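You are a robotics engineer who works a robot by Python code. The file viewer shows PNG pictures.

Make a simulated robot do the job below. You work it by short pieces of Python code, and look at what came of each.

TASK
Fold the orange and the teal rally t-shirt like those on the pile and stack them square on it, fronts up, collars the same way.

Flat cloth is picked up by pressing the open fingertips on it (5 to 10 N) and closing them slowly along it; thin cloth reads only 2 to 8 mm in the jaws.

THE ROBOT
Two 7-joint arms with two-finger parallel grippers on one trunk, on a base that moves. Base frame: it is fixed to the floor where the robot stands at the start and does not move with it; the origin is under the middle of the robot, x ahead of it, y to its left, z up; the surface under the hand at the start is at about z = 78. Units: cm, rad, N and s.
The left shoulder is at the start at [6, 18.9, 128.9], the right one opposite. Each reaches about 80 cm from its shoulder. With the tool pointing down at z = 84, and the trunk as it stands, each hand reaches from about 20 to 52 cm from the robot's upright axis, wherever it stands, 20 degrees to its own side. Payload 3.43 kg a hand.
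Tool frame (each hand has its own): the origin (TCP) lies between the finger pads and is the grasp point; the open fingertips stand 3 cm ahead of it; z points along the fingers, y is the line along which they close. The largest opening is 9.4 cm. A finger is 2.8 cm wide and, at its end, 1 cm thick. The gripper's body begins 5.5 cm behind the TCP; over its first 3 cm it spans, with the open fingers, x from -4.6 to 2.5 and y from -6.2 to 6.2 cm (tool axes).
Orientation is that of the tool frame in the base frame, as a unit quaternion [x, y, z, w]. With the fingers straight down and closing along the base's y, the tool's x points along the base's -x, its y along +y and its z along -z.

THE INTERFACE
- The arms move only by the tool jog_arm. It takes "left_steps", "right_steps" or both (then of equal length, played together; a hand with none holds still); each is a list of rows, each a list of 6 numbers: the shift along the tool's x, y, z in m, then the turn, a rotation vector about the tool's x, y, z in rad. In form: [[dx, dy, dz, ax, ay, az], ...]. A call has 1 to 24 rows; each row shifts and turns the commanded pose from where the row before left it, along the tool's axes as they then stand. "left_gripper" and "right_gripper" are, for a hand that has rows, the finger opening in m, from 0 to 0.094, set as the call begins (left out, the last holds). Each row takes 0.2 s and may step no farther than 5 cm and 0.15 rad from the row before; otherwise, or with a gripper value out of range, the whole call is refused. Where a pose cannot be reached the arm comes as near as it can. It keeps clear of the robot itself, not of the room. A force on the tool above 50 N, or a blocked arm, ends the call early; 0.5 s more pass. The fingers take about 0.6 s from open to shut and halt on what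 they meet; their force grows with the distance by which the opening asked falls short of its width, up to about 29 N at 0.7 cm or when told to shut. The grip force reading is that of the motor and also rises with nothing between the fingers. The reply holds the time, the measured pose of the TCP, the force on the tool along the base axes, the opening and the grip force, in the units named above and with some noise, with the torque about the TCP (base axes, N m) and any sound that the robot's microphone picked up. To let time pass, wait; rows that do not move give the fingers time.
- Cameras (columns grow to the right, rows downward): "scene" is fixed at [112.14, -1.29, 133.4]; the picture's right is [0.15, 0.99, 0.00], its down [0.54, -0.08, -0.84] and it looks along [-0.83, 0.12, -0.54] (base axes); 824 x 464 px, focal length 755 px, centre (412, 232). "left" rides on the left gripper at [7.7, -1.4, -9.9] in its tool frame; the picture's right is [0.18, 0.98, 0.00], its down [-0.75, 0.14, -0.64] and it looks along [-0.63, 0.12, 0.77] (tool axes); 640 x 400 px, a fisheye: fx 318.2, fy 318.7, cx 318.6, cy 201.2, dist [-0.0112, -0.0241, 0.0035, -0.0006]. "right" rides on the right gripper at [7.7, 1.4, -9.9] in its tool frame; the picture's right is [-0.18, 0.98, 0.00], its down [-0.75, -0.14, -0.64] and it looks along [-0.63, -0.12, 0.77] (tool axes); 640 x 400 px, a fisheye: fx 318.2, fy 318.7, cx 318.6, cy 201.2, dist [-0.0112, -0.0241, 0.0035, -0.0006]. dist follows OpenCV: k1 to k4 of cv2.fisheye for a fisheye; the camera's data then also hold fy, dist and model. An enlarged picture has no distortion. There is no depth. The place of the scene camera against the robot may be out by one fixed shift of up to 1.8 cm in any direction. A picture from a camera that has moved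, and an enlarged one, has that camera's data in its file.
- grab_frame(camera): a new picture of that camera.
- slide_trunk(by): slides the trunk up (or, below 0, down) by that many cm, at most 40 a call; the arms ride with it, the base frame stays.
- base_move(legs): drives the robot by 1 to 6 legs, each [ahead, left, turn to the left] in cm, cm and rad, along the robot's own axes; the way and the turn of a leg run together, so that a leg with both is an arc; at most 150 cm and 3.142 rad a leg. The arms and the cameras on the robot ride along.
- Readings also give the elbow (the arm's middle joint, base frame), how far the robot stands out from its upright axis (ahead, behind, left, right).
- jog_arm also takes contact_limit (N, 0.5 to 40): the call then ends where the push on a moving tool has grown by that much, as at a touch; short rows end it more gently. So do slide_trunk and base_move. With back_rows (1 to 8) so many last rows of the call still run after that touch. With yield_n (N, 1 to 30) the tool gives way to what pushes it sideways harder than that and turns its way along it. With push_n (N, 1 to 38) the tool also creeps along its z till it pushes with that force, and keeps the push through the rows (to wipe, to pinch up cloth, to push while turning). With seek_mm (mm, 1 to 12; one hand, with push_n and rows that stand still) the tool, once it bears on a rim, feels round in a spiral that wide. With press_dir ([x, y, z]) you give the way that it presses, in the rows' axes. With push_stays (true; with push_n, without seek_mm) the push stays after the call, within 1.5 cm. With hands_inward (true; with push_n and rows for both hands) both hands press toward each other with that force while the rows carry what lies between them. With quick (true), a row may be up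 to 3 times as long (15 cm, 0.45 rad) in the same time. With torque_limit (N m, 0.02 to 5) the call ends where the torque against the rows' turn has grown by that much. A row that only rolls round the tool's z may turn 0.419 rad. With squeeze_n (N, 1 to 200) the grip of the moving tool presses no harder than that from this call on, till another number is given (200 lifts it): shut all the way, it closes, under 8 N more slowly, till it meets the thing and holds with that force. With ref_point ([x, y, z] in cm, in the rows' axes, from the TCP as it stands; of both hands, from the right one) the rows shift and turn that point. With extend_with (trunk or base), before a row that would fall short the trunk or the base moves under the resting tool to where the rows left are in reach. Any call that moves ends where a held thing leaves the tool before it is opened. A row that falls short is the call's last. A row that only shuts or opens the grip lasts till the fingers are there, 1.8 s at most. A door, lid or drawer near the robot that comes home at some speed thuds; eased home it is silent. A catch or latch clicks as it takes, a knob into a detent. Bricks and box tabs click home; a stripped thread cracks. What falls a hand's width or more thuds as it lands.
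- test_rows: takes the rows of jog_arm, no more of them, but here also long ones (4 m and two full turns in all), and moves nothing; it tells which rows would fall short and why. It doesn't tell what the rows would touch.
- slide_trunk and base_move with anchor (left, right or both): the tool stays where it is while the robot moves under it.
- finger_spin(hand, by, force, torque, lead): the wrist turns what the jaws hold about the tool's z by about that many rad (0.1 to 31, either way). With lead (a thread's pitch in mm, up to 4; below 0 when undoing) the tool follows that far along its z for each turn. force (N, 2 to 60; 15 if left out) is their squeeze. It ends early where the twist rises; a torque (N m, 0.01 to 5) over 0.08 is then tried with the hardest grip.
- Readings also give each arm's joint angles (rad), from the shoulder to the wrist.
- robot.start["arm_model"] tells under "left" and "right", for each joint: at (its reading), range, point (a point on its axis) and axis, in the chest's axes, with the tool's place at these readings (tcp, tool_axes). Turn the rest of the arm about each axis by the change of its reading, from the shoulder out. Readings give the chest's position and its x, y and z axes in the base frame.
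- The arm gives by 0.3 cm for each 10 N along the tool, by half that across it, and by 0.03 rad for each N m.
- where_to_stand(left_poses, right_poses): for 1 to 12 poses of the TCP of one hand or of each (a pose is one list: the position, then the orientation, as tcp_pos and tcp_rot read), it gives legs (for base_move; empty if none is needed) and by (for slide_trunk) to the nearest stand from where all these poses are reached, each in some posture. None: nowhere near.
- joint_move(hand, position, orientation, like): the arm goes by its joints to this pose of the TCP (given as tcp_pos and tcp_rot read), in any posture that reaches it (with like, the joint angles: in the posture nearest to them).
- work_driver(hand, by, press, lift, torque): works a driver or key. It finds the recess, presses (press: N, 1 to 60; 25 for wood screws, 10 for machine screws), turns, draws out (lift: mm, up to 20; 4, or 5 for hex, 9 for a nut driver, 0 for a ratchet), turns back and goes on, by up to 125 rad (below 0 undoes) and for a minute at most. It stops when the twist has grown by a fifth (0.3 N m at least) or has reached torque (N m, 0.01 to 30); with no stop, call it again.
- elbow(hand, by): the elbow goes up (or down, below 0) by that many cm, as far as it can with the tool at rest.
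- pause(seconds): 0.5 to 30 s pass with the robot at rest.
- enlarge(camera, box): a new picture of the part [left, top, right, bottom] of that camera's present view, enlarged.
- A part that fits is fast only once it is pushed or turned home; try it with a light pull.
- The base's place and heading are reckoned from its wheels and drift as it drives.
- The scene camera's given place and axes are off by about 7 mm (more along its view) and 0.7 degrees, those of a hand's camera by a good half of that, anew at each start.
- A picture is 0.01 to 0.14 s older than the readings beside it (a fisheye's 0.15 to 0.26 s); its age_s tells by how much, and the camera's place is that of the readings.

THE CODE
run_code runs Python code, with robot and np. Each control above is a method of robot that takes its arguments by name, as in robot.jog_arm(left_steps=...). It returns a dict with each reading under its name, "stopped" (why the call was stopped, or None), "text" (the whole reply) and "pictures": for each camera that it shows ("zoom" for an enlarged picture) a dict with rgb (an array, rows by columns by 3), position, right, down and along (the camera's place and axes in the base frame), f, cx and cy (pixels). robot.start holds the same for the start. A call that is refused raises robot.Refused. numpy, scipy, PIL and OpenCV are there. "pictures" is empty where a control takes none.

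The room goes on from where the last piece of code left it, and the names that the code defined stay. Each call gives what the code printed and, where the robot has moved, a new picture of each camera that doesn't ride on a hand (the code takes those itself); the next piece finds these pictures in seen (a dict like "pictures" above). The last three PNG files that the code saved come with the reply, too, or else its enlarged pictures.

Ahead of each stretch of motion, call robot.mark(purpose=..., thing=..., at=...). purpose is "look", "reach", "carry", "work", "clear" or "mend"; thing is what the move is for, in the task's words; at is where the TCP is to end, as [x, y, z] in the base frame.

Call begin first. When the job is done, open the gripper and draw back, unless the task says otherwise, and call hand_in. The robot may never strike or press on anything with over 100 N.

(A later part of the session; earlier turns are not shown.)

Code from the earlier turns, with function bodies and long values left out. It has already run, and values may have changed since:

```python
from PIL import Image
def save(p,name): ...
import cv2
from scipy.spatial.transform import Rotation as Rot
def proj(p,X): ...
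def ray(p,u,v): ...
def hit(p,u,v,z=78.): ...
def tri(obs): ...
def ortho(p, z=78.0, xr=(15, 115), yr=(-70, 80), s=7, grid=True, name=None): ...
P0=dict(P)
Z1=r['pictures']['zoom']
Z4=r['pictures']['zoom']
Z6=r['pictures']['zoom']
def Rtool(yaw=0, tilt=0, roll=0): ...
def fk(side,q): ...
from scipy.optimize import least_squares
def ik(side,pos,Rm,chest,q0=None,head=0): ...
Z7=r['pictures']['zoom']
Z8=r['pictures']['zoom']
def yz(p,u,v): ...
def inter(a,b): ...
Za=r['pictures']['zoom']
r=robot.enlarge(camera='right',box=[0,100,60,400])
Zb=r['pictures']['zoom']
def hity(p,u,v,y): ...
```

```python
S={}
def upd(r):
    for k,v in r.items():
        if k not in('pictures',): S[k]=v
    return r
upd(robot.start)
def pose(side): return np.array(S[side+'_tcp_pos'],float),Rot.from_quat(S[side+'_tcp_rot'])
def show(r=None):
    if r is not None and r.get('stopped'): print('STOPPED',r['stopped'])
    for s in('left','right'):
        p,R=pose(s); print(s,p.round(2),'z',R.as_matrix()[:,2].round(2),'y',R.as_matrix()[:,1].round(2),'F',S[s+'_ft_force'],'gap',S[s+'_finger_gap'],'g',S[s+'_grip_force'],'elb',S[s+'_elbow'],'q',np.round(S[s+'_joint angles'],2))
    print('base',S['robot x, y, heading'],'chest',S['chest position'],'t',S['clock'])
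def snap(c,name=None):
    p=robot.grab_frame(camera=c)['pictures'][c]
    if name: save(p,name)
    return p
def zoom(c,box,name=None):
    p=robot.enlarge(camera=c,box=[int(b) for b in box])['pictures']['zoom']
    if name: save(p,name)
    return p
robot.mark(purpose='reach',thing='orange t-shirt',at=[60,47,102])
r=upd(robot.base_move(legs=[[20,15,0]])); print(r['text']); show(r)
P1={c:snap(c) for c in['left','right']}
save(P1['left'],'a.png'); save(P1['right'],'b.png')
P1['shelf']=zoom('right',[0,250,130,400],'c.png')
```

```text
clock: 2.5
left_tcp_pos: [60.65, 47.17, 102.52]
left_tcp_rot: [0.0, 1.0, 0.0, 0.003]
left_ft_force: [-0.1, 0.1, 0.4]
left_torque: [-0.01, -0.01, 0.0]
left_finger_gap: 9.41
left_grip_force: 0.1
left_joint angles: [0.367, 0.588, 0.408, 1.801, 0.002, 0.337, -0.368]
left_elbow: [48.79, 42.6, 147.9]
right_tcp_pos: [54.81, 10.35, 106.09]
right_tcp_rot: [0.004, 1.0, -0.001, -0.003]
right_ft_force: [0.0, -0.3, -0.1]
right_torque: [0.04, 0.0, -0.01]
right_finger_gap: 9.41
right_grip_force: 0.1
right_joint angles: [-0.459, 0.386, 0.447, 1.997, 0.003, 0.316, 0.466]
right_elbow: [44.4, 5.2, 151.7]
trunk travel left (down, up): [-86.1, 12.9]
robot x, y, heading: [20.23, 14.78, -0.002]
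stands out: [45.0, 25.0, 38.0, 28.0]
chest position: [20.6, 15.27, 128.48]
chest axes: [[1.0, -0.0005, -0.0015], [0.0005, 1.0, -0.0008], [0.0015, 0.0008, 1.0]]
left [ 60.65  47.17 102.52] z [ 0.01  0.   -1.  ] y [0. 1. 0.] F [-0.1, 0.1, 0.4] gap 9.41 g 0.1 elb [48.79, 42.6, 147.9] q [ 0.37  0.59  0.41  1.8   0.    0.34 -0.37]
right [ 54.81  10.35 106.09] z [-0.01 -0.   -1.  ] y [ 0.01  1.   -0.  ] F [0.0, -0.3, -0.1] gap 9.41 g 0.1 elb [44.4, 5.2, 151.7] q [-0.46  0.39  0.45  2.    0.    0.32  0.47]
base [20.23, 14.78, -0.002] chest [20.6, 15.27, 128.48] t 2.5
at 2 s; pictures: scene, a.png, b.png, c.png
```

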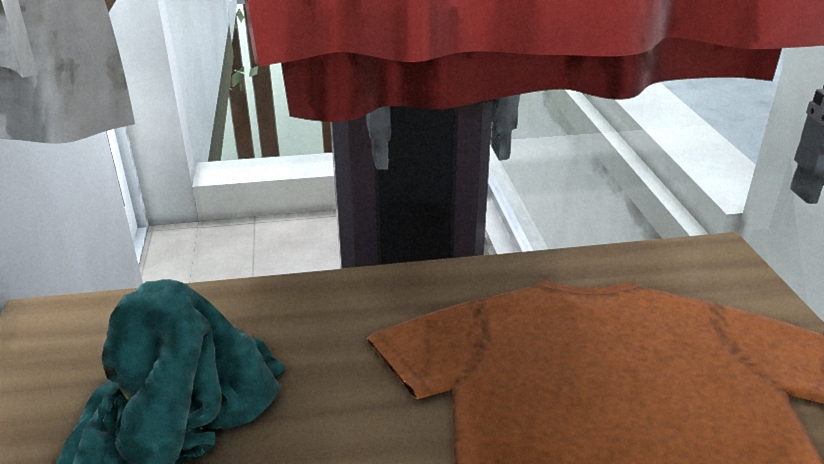

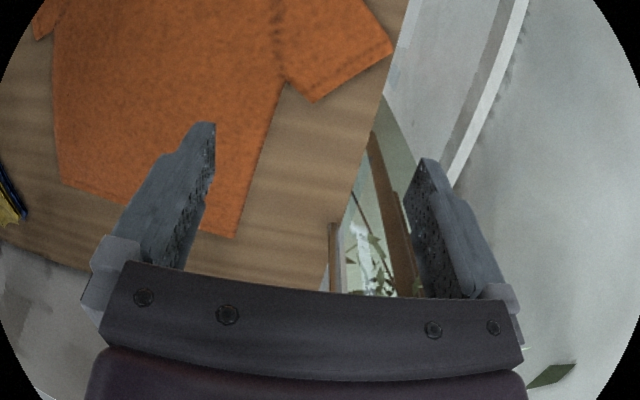

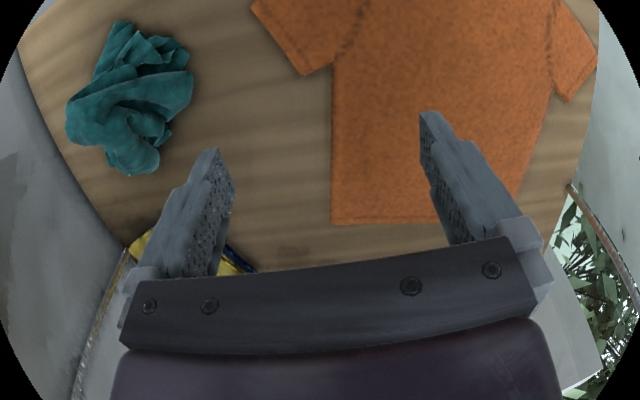

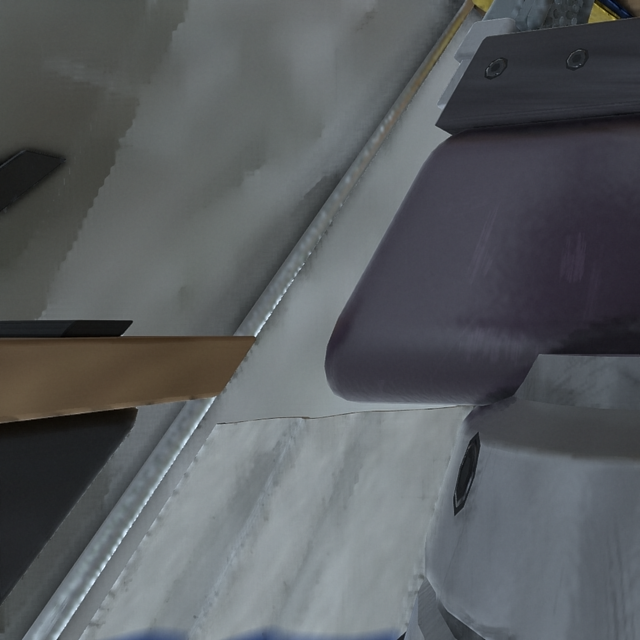

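```python
Zs=P1['shelf']
def yzl(p,u,v):
    d=ray(p,u,v); return np.array(p['position'])[1:], d[1:]
print('shelf top front edge yz',inter(yzl(Z4,330,449),yzl(Zs,100,410)))
yy=inter(yzl(Z4,330,449),yzl(Zs,100,410))[0]
print('near',hity(Z4,190,490,yy),'far',hity(Zs,222,396,yy),hity(Zs,255,338,yy),'bracket',hity(Zs,60,160,-39))
print('pole',hit(P1['right'],125,247),hit(P1['right'],570,186),hit(P1['left'],332,224))
ortho(P1['left'],xr=(45,110),yr=(-5,62),s=13,name='a.png')
ortho(P1['right'],xr=(35,100),yr=(-40,60),s=10,name='b.png')
```

```text
shelf top front edge yz [-15.64591663 117.95206026]
near [ 37.33943924 -15.64591663 118.03295461] far [ 69.12857455 -15.64591663 117.92763453] [ 68.86931425 -15.64591663 116.15803529] bracket [ 65.20343849 -39.         107.95044338]
pole [ 82.67944655 -36.61457489  78.        ] [83.70236299 54.27052244 78.        ] [85.61499114 54.00758376 78.        ]
at 2 s; pictures: a.png, b.png
```

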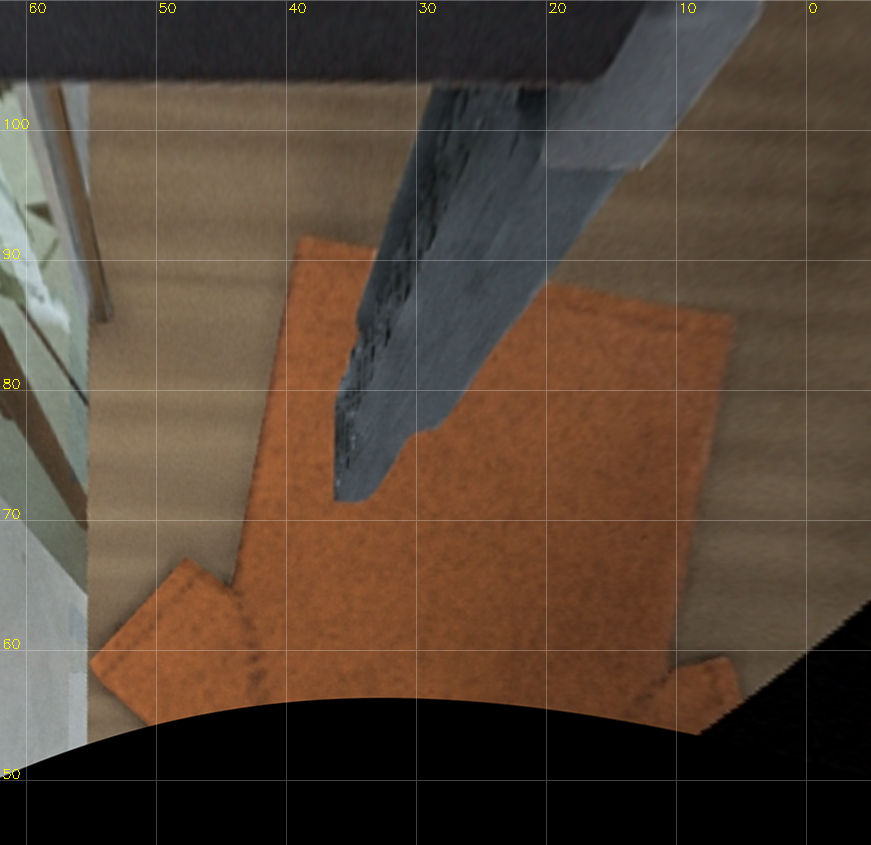

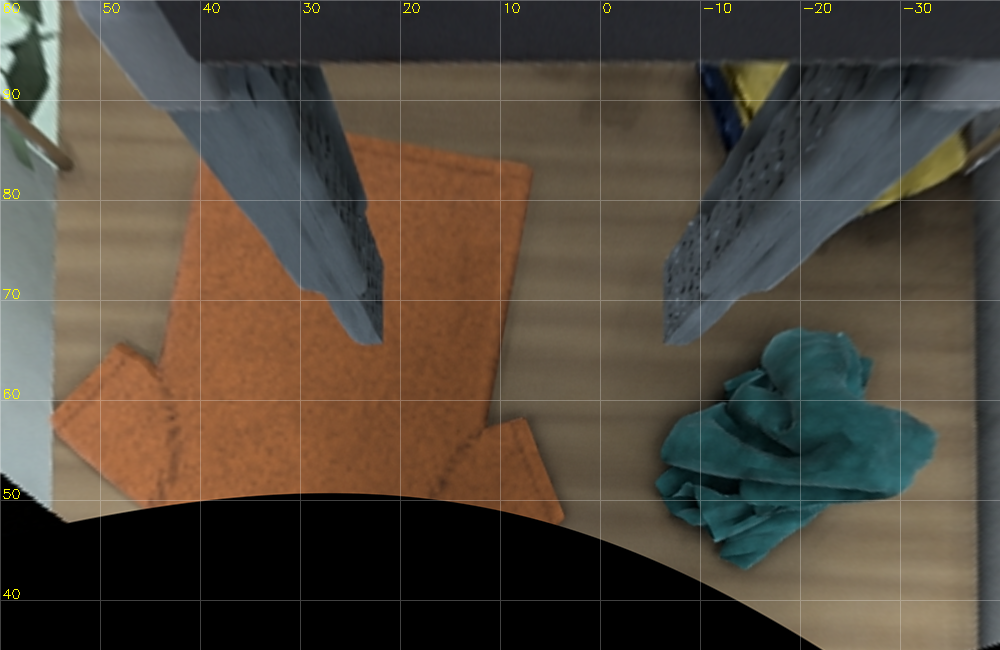

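```python
out=[]
for c in['left','right']:
    Z=zoom(c,[170,60,470,260]); p,R=pose(c)
    im=Z['rgb'].copy()
    for sy in(-1,1):
        for sx in(-1.4,0,1.4):
            for yy in (4.7,5.7):
                uv=proj(Z,p+R.apply([sx,sy*yy,3.0])); cv2.circle(im,tuple(int(round(a)) for a in uv),2,(255,0,0) if yy<5 else (0,255,0),-1)
    out.append(im); P1['f'+c]=Z
Image.fromarray(np.hstack(out)).save('a.png')
```

```text
at 2 s; pictures: a.png
```

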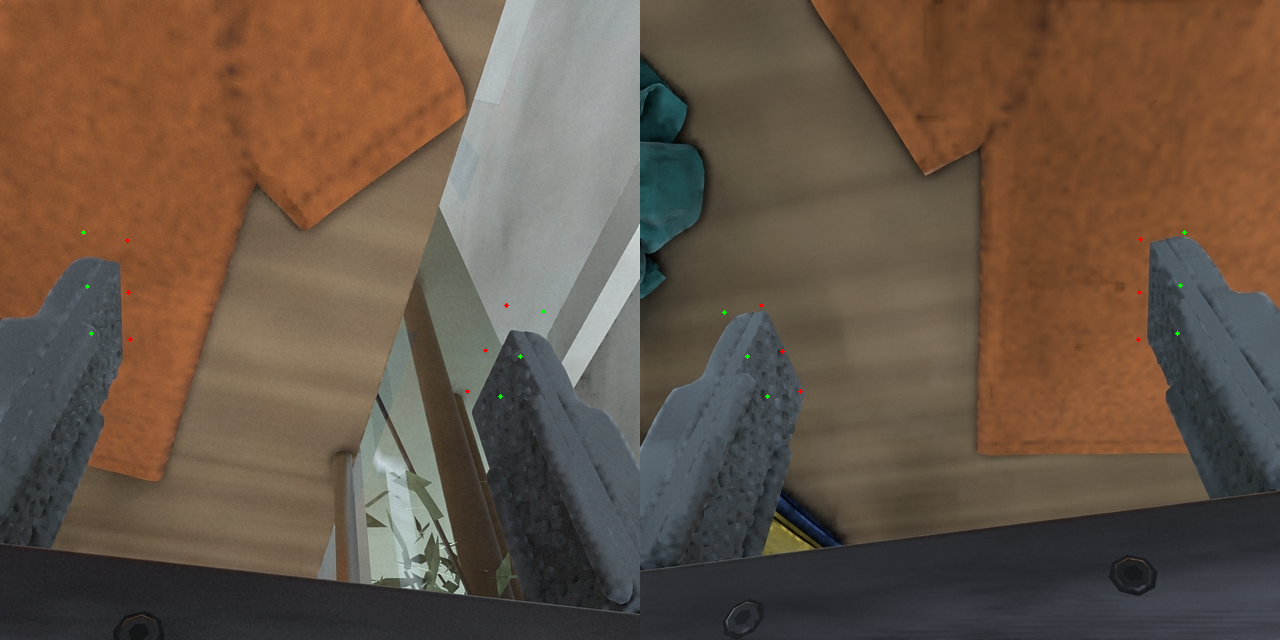

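```python
def o2px(p,col,row,top,left,s): 
    return proj(p,[top-row/s,left-col/s,78.])
OBS=[]
def add(cam,p,d,top,left,s,view):
    for k,(c,r_) in d.items(): OBS.append((cam,p,k,o2px(p,c,r_,top,left,s),view))
add('left',P0['zleft'],dict(Rt=(771,585),Rc=(723,453),Ra=(667,467),La=(227,383),Lc=(178,351),Ln=(329,661),Rn=(471,687)),95,62,13,0)
add('scene',P0['zscene'],dict(Rt=(766,609),Rc=(713,481),Ra=(666,489),La=(229,424),Ln=(337,685),Rn=(473,710)),95,62,13,1)
add('right',P0['zright'],dict(Rt=(760,609),Rc=(708,478),La=(242,421),Lc=(186,383),Lt=(99,482),Ln=(337,679),Rn=(471,703)),95,62,13,2)
add('left',P1['left'],dict(Lh=(299,237),Rh=(735,316),Lc=(186,559),La=(233,587),Lt=(90,662),Rc=(730,656),Ra=(672,667)),110,62,13,3)
add('right',P1['right'],dict(Rh=(531,165),Rc=(526,418),Ra=(485,427),Rt=(564,519),Lc=(119,343),La=(160,362),Lt=(52,419)),100,60,10,4)
FO=[]
for c,uvs in [('left',[(119,263),(122,358),(511,331),(472,411)]),('right',[(123,312),(162,393),(510,243),(508,338)])]:
    for uv,(sx,sy) in zip(uvs,[(1,-1),(-1,-1),(1,1),(-1,1)]): FO.append((c,P1['f'+c],pose(c),sx,sy,np.array(uv,float)))
CAL={c:np.zeros(6) for c in['left','right','scene']}
def cor(p,c,x=None,sh=0):
    x=CAL[c] if x is None else x
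    M=np.c_[p['right'],p['down'],p['along']]; M2=M@Rot.from_rotvec(x[3:]).as_matrix()
    q=dict(p); q['position']=np.array(p['position'])+M@x[:3]+sh; q['right'],q['down'],q['along']=M2.T
    return q
names=sorted({o[2] for o in OBS})
def unpack(x):
    return dict(left=x[:6],right=x[6:12],scene=x[12:18]),x[18],x[19:22],x[22:37].reshape(5,3),dict(zip(names,x[37:].reshape(-1,2)))
def res(x):
    C,z,ft,sh,L=unpack(x); r=[]
    for cam,p,k,uv,vw in OBS:
        q=cor(p,cam,C[cam],sh[vw]); r+=list((hit(q,*uv,z)[:2]-L[k])/0.15)
    for c,p,(pp,R),sx,sy,uv in FO:
        r+=list((proj(cor(p,c,C[c]),pp+R.apply([sx*ft[0],sy*ft[1],ft[2]]))-uv)/2.5)
    for c in['left','right']: r+=list(C[c][:3]/0.3)+list(C[c][3:]/0.006)
    r+=list(C['scene'][:3]/1.0)+list(C['scene'][3:]/0.009)
    r+=[(z-78.4)/1.0]+list((ft-[1.4,4.7,3.0])/0.15)+list(sh.ravel()/0.25)
    return np.array(r)
L0=[np.mean([hit(o[1],*o[3])[:2] for o in OBS if o[2]==k],0) for k in names]
s=least_squares(res,np.r_[np.zeros(18),78,1.4,4.7,3,np.zeros(15),np.ravel(L0)])
C,z,ft,sh,L=unpack(s.x); print(s.cost,z,ft); print({k:v.round(3) for k,v in C.items()}); print(sh.round(2)); print({k:v.round(1) for k,v in L.items()})
CAL=C; LM=L
```

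```text
38.63905092197366 78.49039458362415 [1.34331926 4.81286394 2.91378959]
{'left': array([ 0.002, -0.429,  0.123,  0.007,  0.001,  0.004]), 'right': array([-0.207, -0.046, -0.113, -0.003,  0.004,  0.004]), 'scene': array([0.335, 0.321, 0.173, 0.006, 0.004, 0.015])}
[[-0.19 -0.   -0.18]
 [ 0.    0.02 -0.02]
 [ 0.24  0.04  0.31]
 [-0.25 -0.03 -0.19]
 [ 0.19 -0.03  0.08]]
{'La': array([63.6, 43.9]), 'Lc': array([65.9, 47.8]), 'Lh': array([89.5, 39.2]), 'Ln': array([43.2, 36.3]), 'Lt': array([58.3, 54.7]), 'Ra': array([57.5, 11.4]), 'Rc': array([58.4,  7.4]), 'Rh': array([83.5,  6.9]), 'Rn': array([41.2, 25.9]), 'Rt': array([48.4,  3.6])}
at 2 s; pictures: none, as the robot has not moved
```

```python
from scipy.spatial.transform import Slerp, RotationSpline
from scipy.interpolate import CubicSpline, PchipInterpolator
TZ=78.2
_snap,_zoom=snap,zoom
def snap(c,name=None): return cor(_snap(c,name),c)
def zoom(c,box,name=None): return cor(_zoom(c,box,name),c)
def path(p0,R0,wps,n,ease=True):
    ps=[np.array(p0,float)]+[np.array(w[0],float) for w in wps]; Rs=[R0]+[w[1] for w in wps]
    d=[max(np.linalg.norm(ps[i+1]-ps[i]),25*(Rs[i].inv()*Rs[i+1]).magnitude(),1e-3) for i in range(len(wps))]
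    t=np.r_[0,np.cumsum(d)]; t/=t[-1]
    f=PchipInterpolator(t,np.array(ps)); sl=Slerp(t,Rot.concatenate(Rs))
    a=np.arange(1,n+1)/n
    if ease: a=0.45*a+0.55*(0.5-0.5*np.cos(np.pi*a))
    a=np.clip(a,0,1)
    return [(f(x),sl(x)) for x in a]
def torows(p0,R0,poses):
    rows=[]
    for p,R in poses:
        rows.append(list(R0.inv().apply(p-p0)/100)+list((R0.inv()*R).as_rotvec())); p0,R0=p,R
    return [[float(a) for a in r] for r in rows]
def okrows(rows,vmax,wmax):
    a=np.array(rows); return np.linalg.norm(a[:,:3],axis=1).max()<=vmax/100 and np.linalg.norm(a[:,3:],axis=1).max()<=wmax
def plan(L=None,R=None,n=3,vmax=4.5,wmax=0.145,ease=True):
    W={k:v for k,v in(('left',L),('right',R)) if v is not None}
    while True:
        PS={k:path(*pose(k),w,n,ease) for k,w in W.items()}
        RW={k:torows(*pose(k),PS[k]) for k in W}
        if all(okrows(r,vmax,wmax) for r in RW.values()): return RW,PS
        n+=1
def test(L=None,R=None,**kw):
    RW,PS=plan(L,R,**kw); n=len(list(RW.values())[0])
    if n>24:
        PS={k:[v[int(i)] for i in np.linspace(0,n-1,24)] for k,v in PS.items()}; RW={k:torows(*pose(k),PS[k]) for k in PS}
    print(n,'rows;',robot.test_rows(**{k+'_steps':v for k,v in RW.items()})['text'][:900])
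def move(L=None,R=None,gl=None,gr=None,n=3,vmax=4.5,wmax=0.145,ease=True,hold=0,quiet=False,**kw):
    RW,PS=plan(L,R,n,vmax,wmax,ease)
    RW={k:v+[[0.]*6]*hold for k,v in RW.items()}
    N=len(list(RW.values())[0]); k_=int(np.ceil(N/24)); m=int(np.ceil(N/k_))
    for i in range(0,N,m):
        a={k+'_steps':v[i:i+m] for k,v in RW.items()}
        if i==0:
            if gl is not None: a['left_gripper']=gl/100
            if gr is not None: a['right_gripper']=gr/100
        r=upd(robot.jog_arm(**a,**kw))
        if r['stopped']: break
    if not quiet:
        show(r); print('err',{k:(np.round(pose(k)[0]-PS[k][-1][0],2),round((pose(k)[1].inv()*PS[k][-1][1]).magnitude(),3)) for k in PS})
    return r
def U(a): a=np.radians(a); return np.array([np.cos(a),np.sin(a),0.])
def RT(yaw,tilt=0,side=0):
    # closing axis along yaw+90; fingers lean by tilt toward yaw, and by side toward yaw+90
    return Rot.from_rotvec(U(yaw)*np.radians(side))*Rtool(yaw,tilt)
def tcp(tip,R): return np.array(tip,float)-R.apply([0,0,3.0])
def tip(side): p,R=pose(side); return p+R.apply([0,0,3.0])
def segd(a,b,c,d):
    s=np.linspace(0,1,12)[:,None]; A=a+s*(b-a); B=c+s*(d-c)
    return np.linalg.norm(A[:,None]-B[None],axis=2).min()
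def chain(side,q,chest,head):
    p,R,pts,_=fk(side,q); Rz=Rot.from_euler('z',head).as_matrix()
    c=[pts[0]-[0,0,5],pts[1],pts[2],pts[3],pts[5],p-R[:,2]*6]
    return np.array([Rz@x+chest for x in c])
def boxd(X,lo,hi): return np.linalg.norm(np.maximum(np.maximum(np.array(lo)-X,X-np.array(hi)),0),axis=1).min()
def room(c):
    X=np.vstack([np.linspace(c[i],c[i+1],10) for i in range(len(c)-1)])
    return dict(shelf=boxd(X,[37,-40,114],[69,-15,150]),line=boxd(X,[81,-40,118.5],[89,56,170]),poleR=boxd(X,[83,-38,78],[85,-36,170]),poleL=boxd(X,[83,53,78],[86,55,170]),wall=X[:,1].min()+39)
def check(stand,seq,verbose=True):
    x,y,h,cz=stand; h=np.radians(h); ch=np.array([x,y,cz]); q={s:np.array(S[s+'_joint angles']) for s in('left','right')}
    worst=0
    for Lp,Rp in seq:
        cs={}; t=''
        for s,pp in(('left',Lp),('right',Rp)):
            if pp is None: continue
            q[s],e,er=ik(s,pp[0],pp[1].as_matrix(),ch,q[s],h); cs[s]=chain(s,q[s],ch,h); worst=max(worst,e+20*er)
            rm=room(cs[s]); k=min(rm,key=rm.get)
            t+='%s e%.1f/%.2f q%s %s %.0f | '%(s[0],e,er,np.round(q[s],1),k,rm[k])
        if len(cs)==2:
            t+='arms %.0f'%min(segd(cs['left'][i],cs['left'][i+1],cs['right'][j],cs['right'][j+1]) for i in range(5) for j in range(5))
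        if verbose: print(t)
    return worst
A0=-10.6; O=np.array([43.0,31.0,TZ]); u=U(A0); v=U(A0+90)
def SW(s,w,h=0): return O+s*u+w*v+[0,0,h]
print({k:np.round([(np.r_[x,TZ]-O)@u,(np.r_[x,TZ]-O)@v],1) for k,x in LM.items()})
def PP(s,w,h,tilt=0,side=0,yaw=None):
    R=RT(A0 if yaw is None else yaw,tilt,side); return (tcp(SW(s,w,h),R),R)
seqL=[(PP(11.8,22.9,0),PP(42,14,0,18)),(PP(11.8,9.6,10,0,15),PP(42,9.6,5,18,15)),(PP(11.8,-2,2,0,30),PP(42,6,2,18,35))]
seqR=[(PP(11.8,-22.9,0),PP(42,-14,0,18)),(PP(11.8,-9.6,10,0,-15),PP(42,-9.6,5,18,-15)),(PP(11.8,2,2,0,-30),PP(42,-6,2,18,-35))]
for st in [(24,14,38,122),(27,14,35,122),(27,13,42,124),(20,14,38,124)]:
    print(st); check(st,seqL); check(st,seqR)
```

```text
{'La': array([17.8, 16.5]), 'Lc': array([19.5, 20.7]), 'Lh': array([44.2, 16.6]), 'Ln': array([-0.8,  5.2]), 'Lt': array([10.7, 26.1]), 'Ra': array([ 17.9, -16.6]), 'Rc': array([ 19.5, -20.4]), 'Rh': array([ 44.3, -16.2]), 'Rn': array([-0.9, -5.3]), 'Rt': array([ 10.4, -25.9])}
(24, 14, 38, 122)
l e0.0/0.00 q[-0.2  1.3  0.3  1.2  0.   0.4 -0.6] poleL 24 | r e0.0/0.00 q[-0.1  1.6  0.   0.7 -0.4  0.6  1.2] line 14 | arms 24
l e0.0/0.00 q[-0.7  0.6  0.8  1.4 -0.7  0.4  0.4] line 27 | r e0.0/0.00 q[ 0.1  1.1  0.5  1.1 -0.5  0.1  1.3] line 10 | arms 19
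l e0.0/0.00 q[-1.1  0.9  0.9  1.  -0.9  0.7  1.1] shelf 32 | r e0.0/0.00 q[ 0.3  1.1  0.6  1.2 -0.6 -0.5  1.4] line 11 | arms 16
l e0.0/0.00 q[-1.3  1.2  0.3  1.3  0.   0.3  0.5] shelf 24 | r e0.0/0.00 q[ 0.4  1.1  0.4  1.6  0.5 -0.3 -0.1] line 10 | arms 9
l e0.0/0.00 q[-0.9  0.6  0.8  1.4  0.7  0.4 -0.6] line 28 | r e0.0/0.00 q[ 0.2  1.2  0.   1.7  1.9 -0.4 -1.3] line 9 | arms 19
l e0.0/0.00 q[-0.4  1.   0.7  1.   0.7  0.7 -1.1] poleL 28 | r e0.0/0.00 q[ 0.   1.6 -0.1  1.2  2.3 -0.9 -1.7] line 12 | arms 23
(27, 14, 35, 122)
l e0.0/0.00 q[-0.2  1.2  0.3  1.3  0.   0.3 -0.6] poleL 24 | r e0.0/0.00 q[-0.2  1.5  0.1  0.8 -0.5  0.6  1.3] line 12 | arms 24
l e0.0/0.00 q[-0.6  0.4  1.1  1.3 -0.7  0.4  0.5] line 27 | r e0.0/0.00 q[-0.   0.9  0.7  1.  -0.6  0.1  1.5] line 10 | arms 19
l e0.0/0.00 q[-1.1  0.8  1.1  1.  -0.9  0.7  1.1] shelf 32 | r e0.0/0.00 q[ 0.2  0.9  0.9  1.  -0.6 -0.5  1.4] line 12 | arms 16
l e0.0/0.00 q[-1.3  1.1  0.4  1.4  0.   0.2  0.5] shelf 24 | r e0.0/0.00 q[ 0.3  1.1  0.4  1.6  0.5 -0.3  0. ] line 8 | arms 9
l e0.0/0.00 q[-0.8  0.4  1.1  1.4  0.7  0.4 -0.7] line 28 | r e0.0/0.00 q[ 0.1  1.2  0.1  1.7  1.8 -0.4 -1.2] line 8 | arms 20
l e0.0/0.00 q[-0.4  0.8  1.   1.   0.8  0.7 -1.1] poleL 28 | r e0.0/0.00 q[-0.1  1.5 -0.1  1.3  2.3 -0.9 -1.7] line 11 | arms 23
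(27, 13, 42, 124)
l e0.0/0.00 q[-0.3  1.3  0.3  1.2  0.   0.4 -0.7] poleL 24 | r e0.0/0.00 q[-0.1  1.5  0.2  0.8 -0.5  0.5  1.4] line 11 | arms 24
l e0.0/0.00 q[-0.7  0.5  1.   1.2 -0.7  0.4  0.5] line 27 | r e0.0/0.00 q[ 0.1  0.9  0.9  0.9 -0.7  0.1  1.6] line 9 | arms 19
l e0.0/0.00 q[-1.2  0.9  1.1  0.9 -0.9  0.7  1.1] shelf 32 | r e0.0/0.00 q[ 0.3  0.9  1.2  0.8 -0.6 -0.4  1.4] line 12 | arms 15
l e0.0/0.00 q[-1.4  1.2  0.4  1.4  0.   0.2  0.5] shelf 24 | r e0.0/0.00 q[ 0.5  1.1  0.5  1.6  0.4 -0.4  0.1] line 8 | arms 7
l e0.0/0.00 q[-0.9  0.5  1.   1.3  0.7  0.4 -0.7] line 28 | r e0.0/0.00 q[ 0.2  1.2  0.1  1.7  1.6 -0.4 -1. ] line 7 | arms 20
l e0.0/0.00 q[-0.4  1.   0.8  0.9  0.7  0.7 -1.1] poleL 28 | r e0.0/0.00 q[ 0.   1.5 -0.1  1.3  2.3 -0.9 -1.6] line 10 | arms 23
(20, 14, 38, 124)
l e0.0/0.00 q[-0.3  1.5  0.1  1.   0.   0.6 -0.6] poleL 24 | r e1.0/0.04 q[-0.   2.  -0.2  0.3 -0.3  0.8  1.1] poleL 16 | arms 24
l e0.0/0.00 q[-0.7  0.8  0.6  1.3 -0.6  0.5  0.4] line 27 | r e0.0/0.00 q[ 0.1  1.4  0.1  1.1 -0.2  0.1  1. ] line 10 | arms 18
l e0.0/0.00 q[-1.1  1.1  0.6  1.  -0.8  0.7  1. ] shelf 33 | r e0.0/0.00 q[ 0.3  1.4  0.1  1.3 -0.8 -0.5  1.5] line 12 | arms 15
l e0.0/0.00 q[-1.3  1.3  0.2  1.1  0.   0.4  0.4] shelf 24 | r e0.0/0.00 q[ 0.5  1.3  0.1  1.5  0.7 -0.2 -0.3] line 11 | arms 11
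l e0.0/0.00 q[-0.8  0.8  0.6  1.3  0.6  0.5 -0.6] line 28 | r e0.0/0.00 q[ 0.2  1.4 -0.1  1.5  2.1 -0.4 -1.6] line 10 | arms 18
l e0.0/0.00 q[-0.4  1.3  0.5  1.   0.7  0.8 -1. ] poleL 28 | r e0.0/0.00 q[ 0.1  1.8 -0.2  0.9  2.4 -1.  -1.9] line 15 | arms 22
at 2 s; pictures: none, as the robot has not moved
```

```python
Lw=[([57,48,96],RT(A0))]; Rw=[([71,0,101],RT(-47,30))]
test(Lw,Rw)
check((20.6,15.2,0,128.5),[(Lw[0],Rw[0])])
robot.mark(purpose='look',thing='pile of folded t-shirts',at=[71,0,101])
r=move(Lw,Rw,gl=3.2,hold=0)
P2={c:snap(c) for c in['left','right']}
save(P2['right'],'a.png'); save(P2['left'],'b.png')
```

```text
9 rows; every row is in reach
l e0.0/0.00 q[ 0.4  0.7  0.5  1.8  0.   0.1 -0.6] line 24 | r e0.0/0.00 q[-0.3  0.4  1.1  1.1 -1.1  0.5  2. ] shelf 14 | arms 37
left [56.98 47.89 96.13] z [-0. -0. -1.] y [ 0.19  0.98 -0.  ] F [0.1, 0.0, 0.2] gap 3.22 g 0.1 elb [50.29, 44.9, 143.5] q [ 0.43  0.7   0.51  1.8  -0.    0.14 -0.61]
right [7.1010e+01 1.0000e-02 1.0094e+02] z [ 0.34 -0.37 -0.87] y [ 0.73  0.68 -0.  ] F [-0.1, 0.6, 0.1] gap 9.41 g 0.0 elb [48.28, 2.79, 141.2] q [-0.29  0.44  1.04  1.15 -1.1   0.52  2.09]
base [20.23, 14.77, -0.002] chest [20.63, 15.26, 128.47] t 5.3
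err {'left': (array([-0.02, -0.11,  0.13]), 0.005), 'right': (array([ 0.01,  0.01, -0.06]), 0.001)}
at 5 s; pictures: scene, a.png, b.png
```

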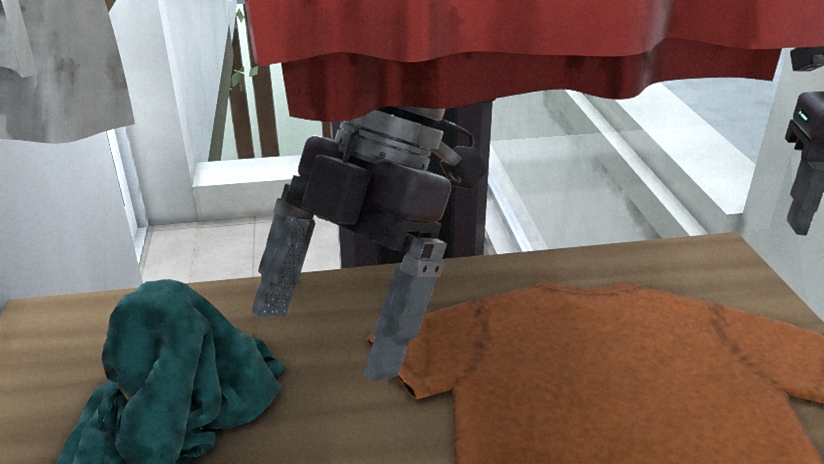

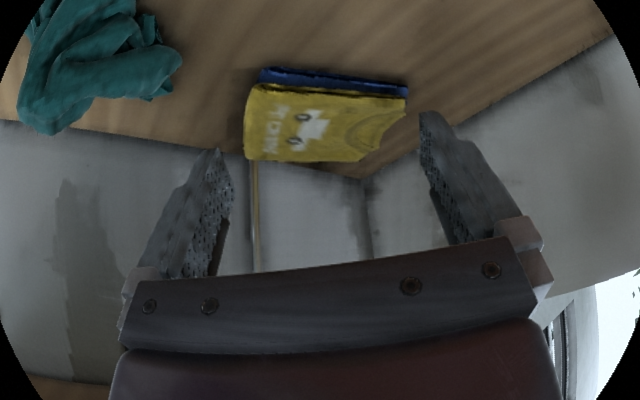

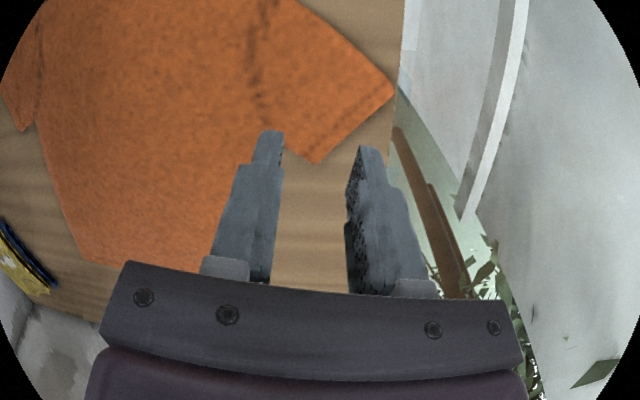

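```python
ZP=zoom('right',[230,20,425,215]); Image.fromarray(ZP['rgb'][::-1,::-1]).save('a.png')
ZT=zoom('right',[10,0,190,140]); Image.fromarray(ZT['rgb'][::-1,::-1]).save('b.png')
ortho(ZP,z=82,xr=(68,110),yr=(-42,0),s=18,name='c.png')
ZS2=zoom('scene',[230,180,480,400])
```

```text
at 5 s; pictures: a.png, b.png, c.png
```

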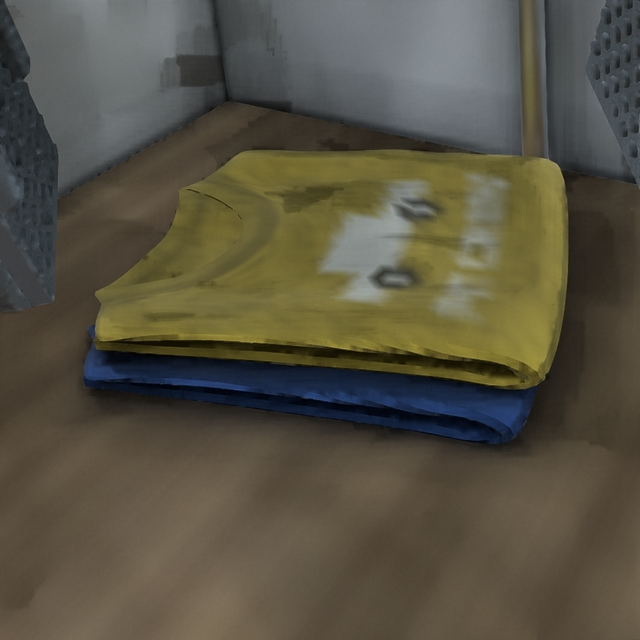

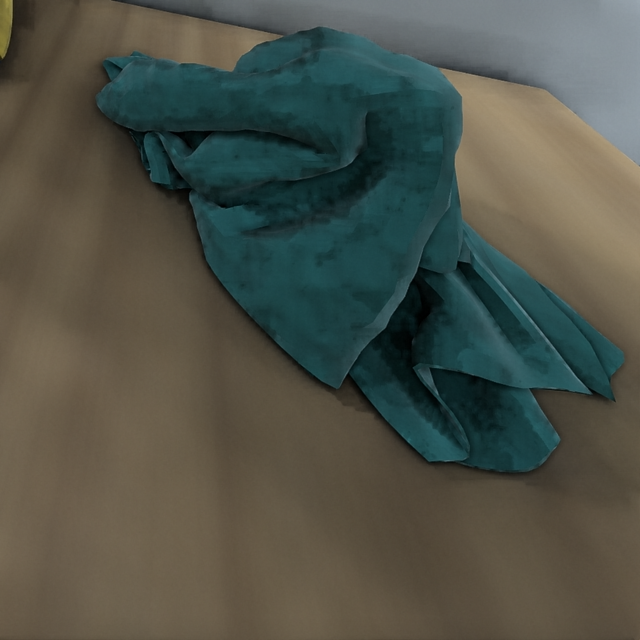

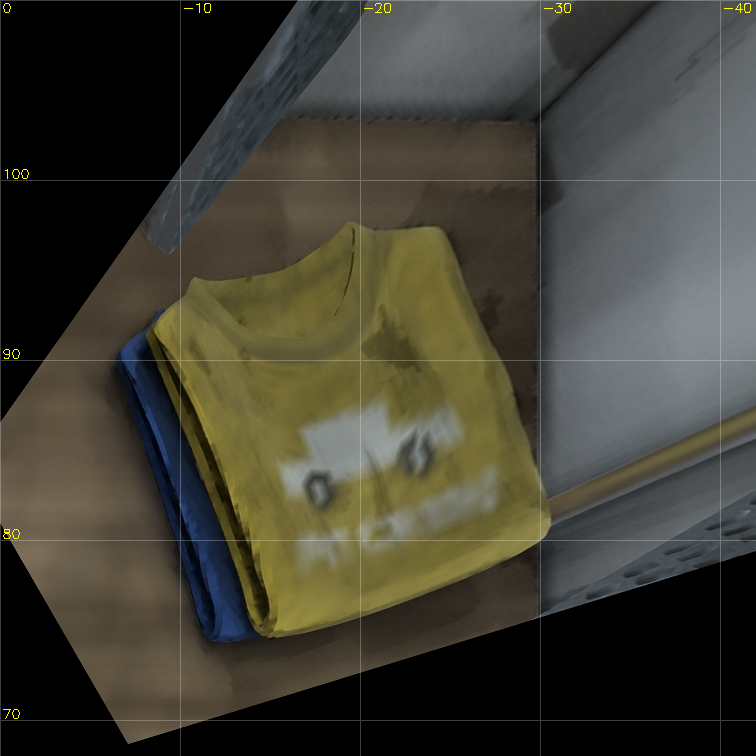

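```python
Z6c=cor(Z6,'left')
f=lambda a:(639-a[0],639-a[1])
for a,b in [((392,277),(378,275)),((418,209),(288,283)),((181,190),(470,400)),((560,165),(90,220)),((540,372),(365,182))]:
    print(tri([(ZP,*f(a)),(Z6c,*b)]))
for a in [(510,443),(85,388),(228,101),(640,183)]: print(hit(ZP,*f(a),TZ).round(1))
for z in(81.5,82,82.5,83):
    c=[hit(ZP,*f(a),z) for a in [(545,370),(560,163),(243,151),(96,335),(96,293),(181,190)]]
    print(z,np.round(c,1)[:,:2].tolist(),'w',np.linalg.norm(c[0]-c[1]).round(1),np.linalg.norm(c[2]-c[3]).round(1),'l',np.linalg.norm(c[0]-c[3]).round(1),np.linalg.norm(c[2]-c[1]).round(1),'neck',np.linalg.norm(c[4]-c[5]).round(1))
```

```text
(array([ 83.35372975, -18.67891927,  81.45741232]), [np.float64(0.22261755292563282), np.float64(0.22261755292564533)])
(array([ 85.38646435, -24.56402097,  81.2830293 ]), [np.float64(0.2543533391294501), np.float64(0.2543533391294451)])
(array([ 98.17195465, -20.21053102,  81.54948566]), [np.float64(0.24953894044189798), np.float64(0.24953894044188965)])
(array([ 80.35790537, -31.25338521,  81.55751117]), [np.float64(0.16427865375903772), np.float64(0.16427865375906323)])
(array([ 75.38189894, -16.23823588,  80.88537051]), [np.float64(0.08601887160715392), np.float64(0.08601887160714473)])
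[ 76.1 -15.   78.2]
[94.2 -8.8 78.2]
[109.5 -35.9  78.2]
[ 77.6 -36.4  78.2]
81.5 [[75.0, -15.9], [80.4, -31.2], [98.1, -25.1], [92.7, -9.1], [95.1, -11.1], [98.3, -20.0]] w 16.3 16.9 l 19.0 18.7 neck 9.4
82 [[74.7, -15.4], [80.1, -30.4], [97.4, -24.4], [92.1, -8.7], [94.5, -10.7], [97.6, -19.4]] w 16.0 16.6 l 18.6 18.3 neck 9.2
82.5 [[74.5, -14.8], [79.7, -29.6], [96.7, -23.7], [91.5, -8.3], [93.8, -10.3], [96.8, -18.8]] w 15.6 16.2 l 18.2 17.9 neck 9.0
83 [[74.3, -14.3], [79.4, -28.7], [95.9, -23.0], [90.9, -7.9], [93.2, -9.8], [96.1, -18.1]] w 15.3 15.9 l 17.8 17.5 neck 8.8
at 5 s; pictures: none, as the robot has not moved
```

```python
def base_now():
    x,y,h=S['robot x, y, heading']; return np.array([x,y]),h
def leg(x,y,hdeg):
    p,h=base_now(); th=np.radians(hdeg)-h
    d=Rot.from_euler('z',-h).apply([x-p[0],y-p[1],0])[:2]
    if abs(th)>1e-3:
        M=np.array([[np.sin(th),-(1-np.cos(th))],[1-np.cos(th),np.sin(th)]])/th; d=np.linalg.solve(M,d)
    return [float(d[0]),float(d[1]),float(th)]
robot.mark(purpose='reach',thing='orange t-shirt, left sleeve and hem corner',at=[75,33,94])
r=upd(robot.slide_trunk(by=-7)); show(r)
r=upd(robot.base_move(legs=[leg(25,13.5,37)],anchor='left')); show(r)
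P3={c:snap(c) for c in['left','right']}
save(P3['right'],'a.png'); save(P3['left'],'b.png')
```

```text
left [56.91 47.9  89.2 ] z [-0. -0. -1.] y [ 0.18  0.98 -0.  ] F [0.1, -0.1, 0.1] gap 3.22 g 0.1 elb [50.29, 44.9, 136.49] q [ 0.43  0.69  0.53  1.78 -0.    0.14 -0.61]
right [7.102e+01 2.000e-02 9.401e+01] z [ 0.34 -0.36 -0.87] y [ 0.73  0.68 -0.  ] F [-0.1, 0.5, -0.1] gap 9.41 g 0.0 elb [48.39, 2.8, 134.29] q [-0.29  0.45  1.03  1.16 -1.11  0.52  2.1 ]
base [20.23, 14.77, -0.002] chest [20.55, 15.24, 121.61] t 6.8
left [56.87 48.02 89.15] z [-0. -0. -1.] y [ 0.18  0.98 -0.  ] F [0.0, 0.0, 0.3] gap 3.22 g 0.1 elb [44.73, 43.1, 134.11] q [-0.27  0.85  0.4   1.52 -0.    0.37 -0.56]
right [74.7  32.38 93.98] z [ 0.49 -0.09 -0.87] y [0.17 0.99 0.  ] F [-0.4, 0.3, 0.0] gap 9.41 g 0.0 elb [55.01, 21.1, 134.31] q [-0.29  0.45  1.03  1.16 -1.11  0.52  2.1 ]
base [25.09, 13.77, 0.648] chest [25.33, 14.04, 121.62] t 12.5
at 12 s; pictures: scene, a.png, b.png
```

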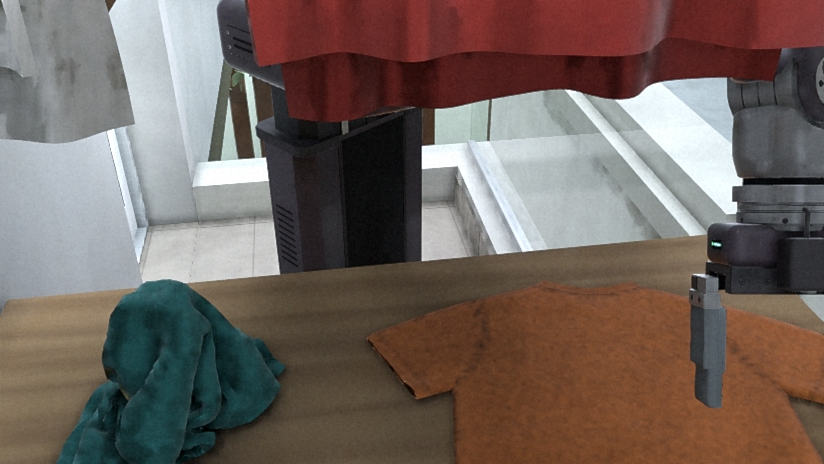

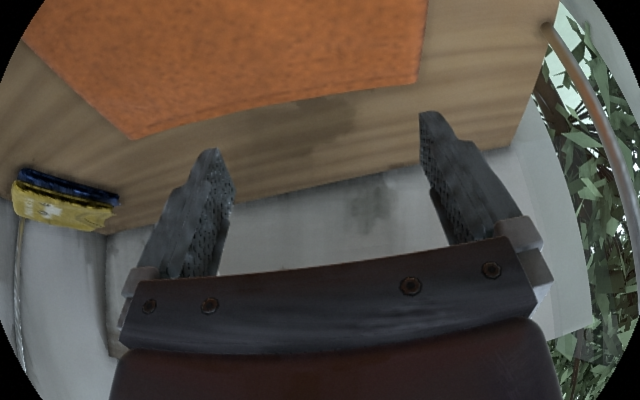

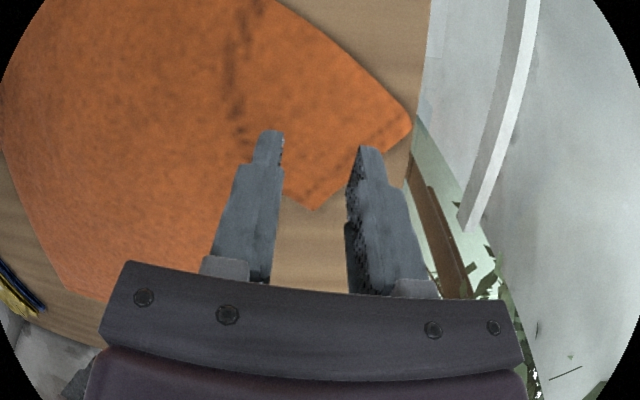

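```python
def sw(X): return np.round([(np.asarray(X)-O)@u,(np.asarray(X)-O)@v],1)
for nm,c,uv in [('Lh','right',(417,82)),('Rh','right',(132,139)),('Lt','left',(412,129)),('Lc','left',(313,210))]:
    X=hit(P3[c],*uv,78.5); print(nm,X.round(1),sw(X))
ortho(P3['right'],z=78.5,xr=(70,100),yr=(0,48),s=18,name='a.png')
ortho(P3['left'],z=78.5,xr=(48,72),yr=(36,60),s=25,name='b.png')
```

```text
Lh [89.1 39.4 78.5] [43.7 16.7]
Rh [83.2  7.6 78.5] [ 43.8 -15.6]
Lt [58.7 54.9 78.5] [11.  26.4]
Lc [66.4 47.7 78.5] [20.  20.7]
at 12 s; pictures: a.png, b.png
```

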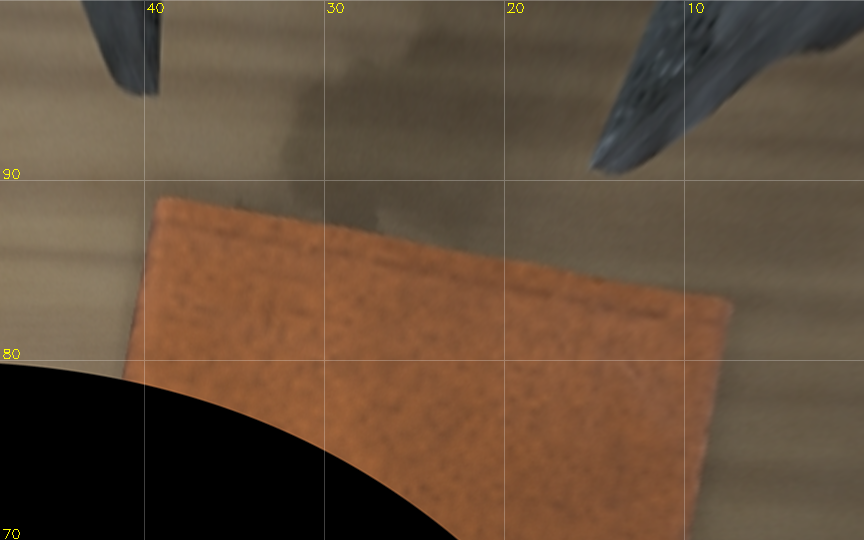

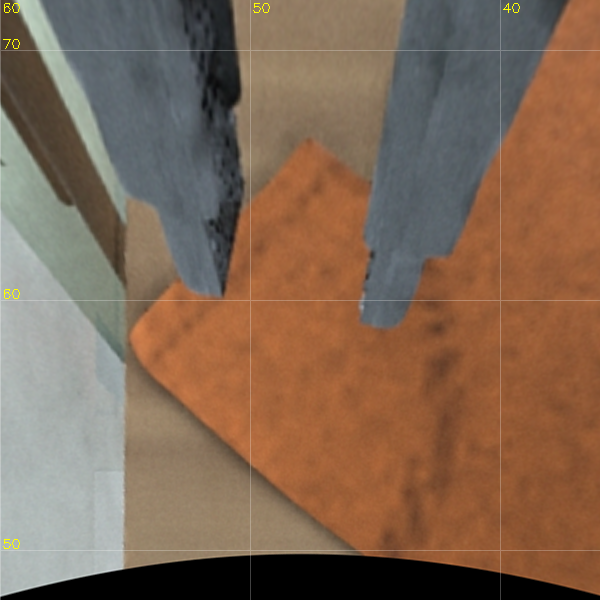

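```python
Lw=[PP(11.3,23.2,3.5),PP(11.6,23.3,1.1)]; Rw=[PP(41.3,13.8,4,18),PP(42.2,14.1,1.5,16)]
test(Lw,Rw)
robot.mark(purpose='reach',thing='orange t-shirt, left sleeve and hem corner',at=list(Lw[-1][0]))
r=move(Lw,Rw,gr=3.2,vmax=3)
def still(sides,n,g=None,**kw):
    a={s+'_steps':[[0.]*6]*n for s in sides}
    if g is not None:
        for s in sides: a[s+'_gripper']=(g[s] if isinstance(g,dict) else g)/100
    return upd(robot.jog_arm(**a,**kw))
B=('left','right')
r=still(B,6,push_n=7); print(r['text']); print(tip('left'),tip('right'))
def fz(c,name=None,box=(200,50,440,290)):
    Z=zoom(c,box); im=Z['rgb'][::-1,::-1]
    if name: Image.fromarray(im).save(name)
    return Z
def both(name='a.png',box=(190,40,450,300)):
    Zs={c:zoom(c,box) for c in B}; Image.fromarray(np.hstack([Zs[c]['rgb'][::-1,::-1] for c in B])).save(name); return Zs
Zs=both()
```

```text
5 rows; every row is in reach
left [58.86 51.33 82.62] z [-0.    0.04 -1.  ] y [0.18 0.98 0.04] F [1.0, -15.3, 8.9] gap 3.22 g 0.1 elb [46.3, 45.1, 127.21] q [-0.22  1.11  0.36  1.27 -0.09  0.38 -0.52]
right [86.14 37.21 82.74] z [ 0.27 -0.05 -0.96] y [0.18 0.98 0.  ] F [-0.3, 0.4, 0.0] gap 3.2 g 0.0 elb [64.19, 23.5, 119.1] q [-0.09  1.42  0.27  0.64 -0.36  0.67  1.2 ]
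base [25.09, 13.77, 0.648] chest [25.43, 13.73, 121.62] t 15.3
err {'left': (array([ 0.17, -0.44,  0.32]), 0.04), 'right': (array([-0.12, -0.04,  0.16]), 0.002)}
clock: 17.0
left_tcp_pos: [58.85, 51.32, 82.63]
left_tcp_rot: [0.092, 0.996, 0.019, -0.002]
left_ft_force: [2.9, -16.1, 6.6]
left_mean force: [1.91, -15.89, 7.43]
left_torque: [1.23, 0.21, 0.11]
left_finger_gap: 3.22
left_grip_force: 0.1
left_joint angles: [-0.225, 1.114, 0.361, 1.271, -0.089, 0.382, -0.525]
left_elbow: [46.21, 45.1, 127.2]
right_tcp_pos: [86.64, 37.2, 81.36]
right_tcp_rot: [0.091, 0.986, -0.012, 0.138]
right_ft_force: [-0.8, 0.6, 2.9]
right_mean force: [0.0, 0.34, 0.39]
right_torque: [-0.04, 0.02, -0.02]
right_finger_gap: 3.2
right_grip_force: 0.0
right_joint angles: [-0.087, 1.506, 0.223, 0.576, -0.351, 0.695, 1.176]
right_elbow: [64.27, 23.29, 117.1]
left joints allow a turn about the tool's z of: [2.269, -3.491]
right joints allow a turn about the tool's z of: [1.92, -4.189]
trunk travel left (down, up): [-79.3, 19.7]
robot x, y, heading: [25.09, 13.77, 0.648]
stands out: [67.0, 25.0, 26.0, 26.0]
chest position: [25.43, 13.72, 121.63]
chest axes: [[0.7969, 0.6041, -0.0006], [-0.6041, 0.7969, 0.0024], [0.0019, -0.0015, 1.0]]
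[58.84853724 51.4345512  79.63218815] [87.45012739 37.05361096 78.47516658]
at 17 s; pictures: scene, a.png
```

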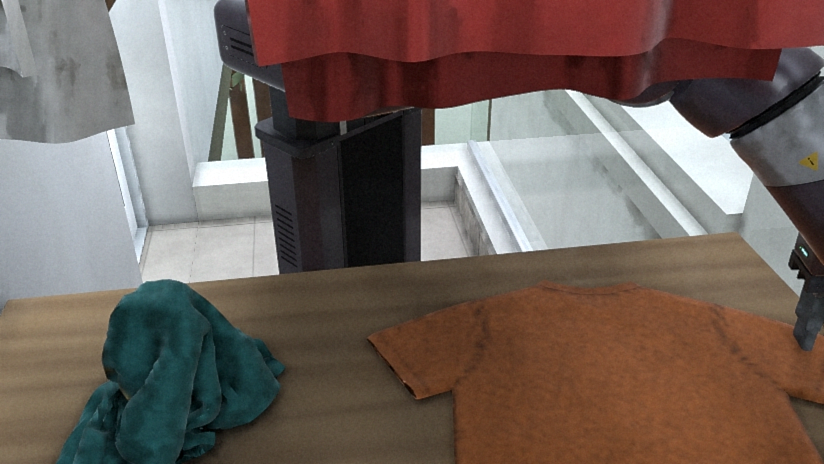

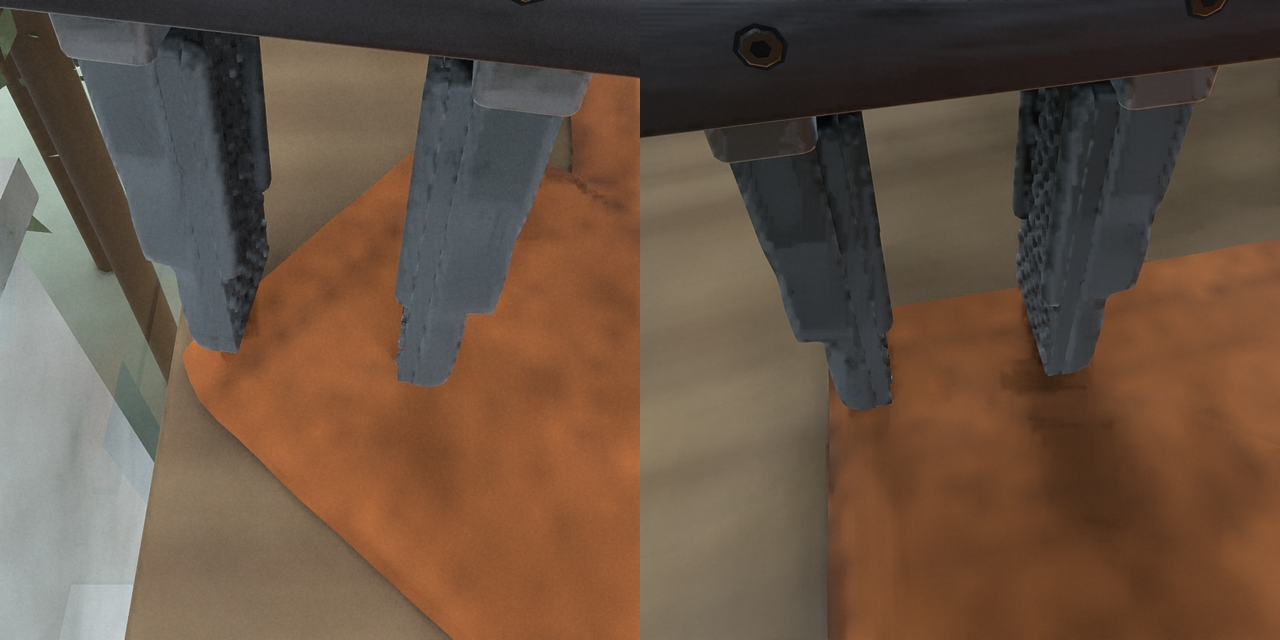

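```python
Pn=snap('left','a.png')
Zr=zoom('left',[380,0,640,260],'b.png')
pl=[(cor(P0['left'],'left'),(530,70)),(cor(P1['left'],'left'),(497,88)),(P2['left'],(505,100)),(P3['left'],(513,100))]
for i in range(4):
    for j in range(i): print(i,j,inter(yzl(pl[i][0],*pl[i][1]),yzl(pl[j][0],*pl[j][1])).round(1))
print(tri([(P2['left'],463,220),(P3['left'],468,231)]))
save(P3['left'],'c.png')
```

```text
1 0 [136.1 -18.2]
2 0 [121.4  -0. ]
2 1 [-10038.2  14641.9]
3 0 [113.9   9.2]
3 1 [170.1 -67.1]
3 2 [132.7 -16.4]
(array([132.47175978, 108.35726622,  16.06427241]), [np.float64(0.3037716346150392), np.float64(0.30377163461506207)])
at 17 s; pictures: a.png, b.png, c.png
```

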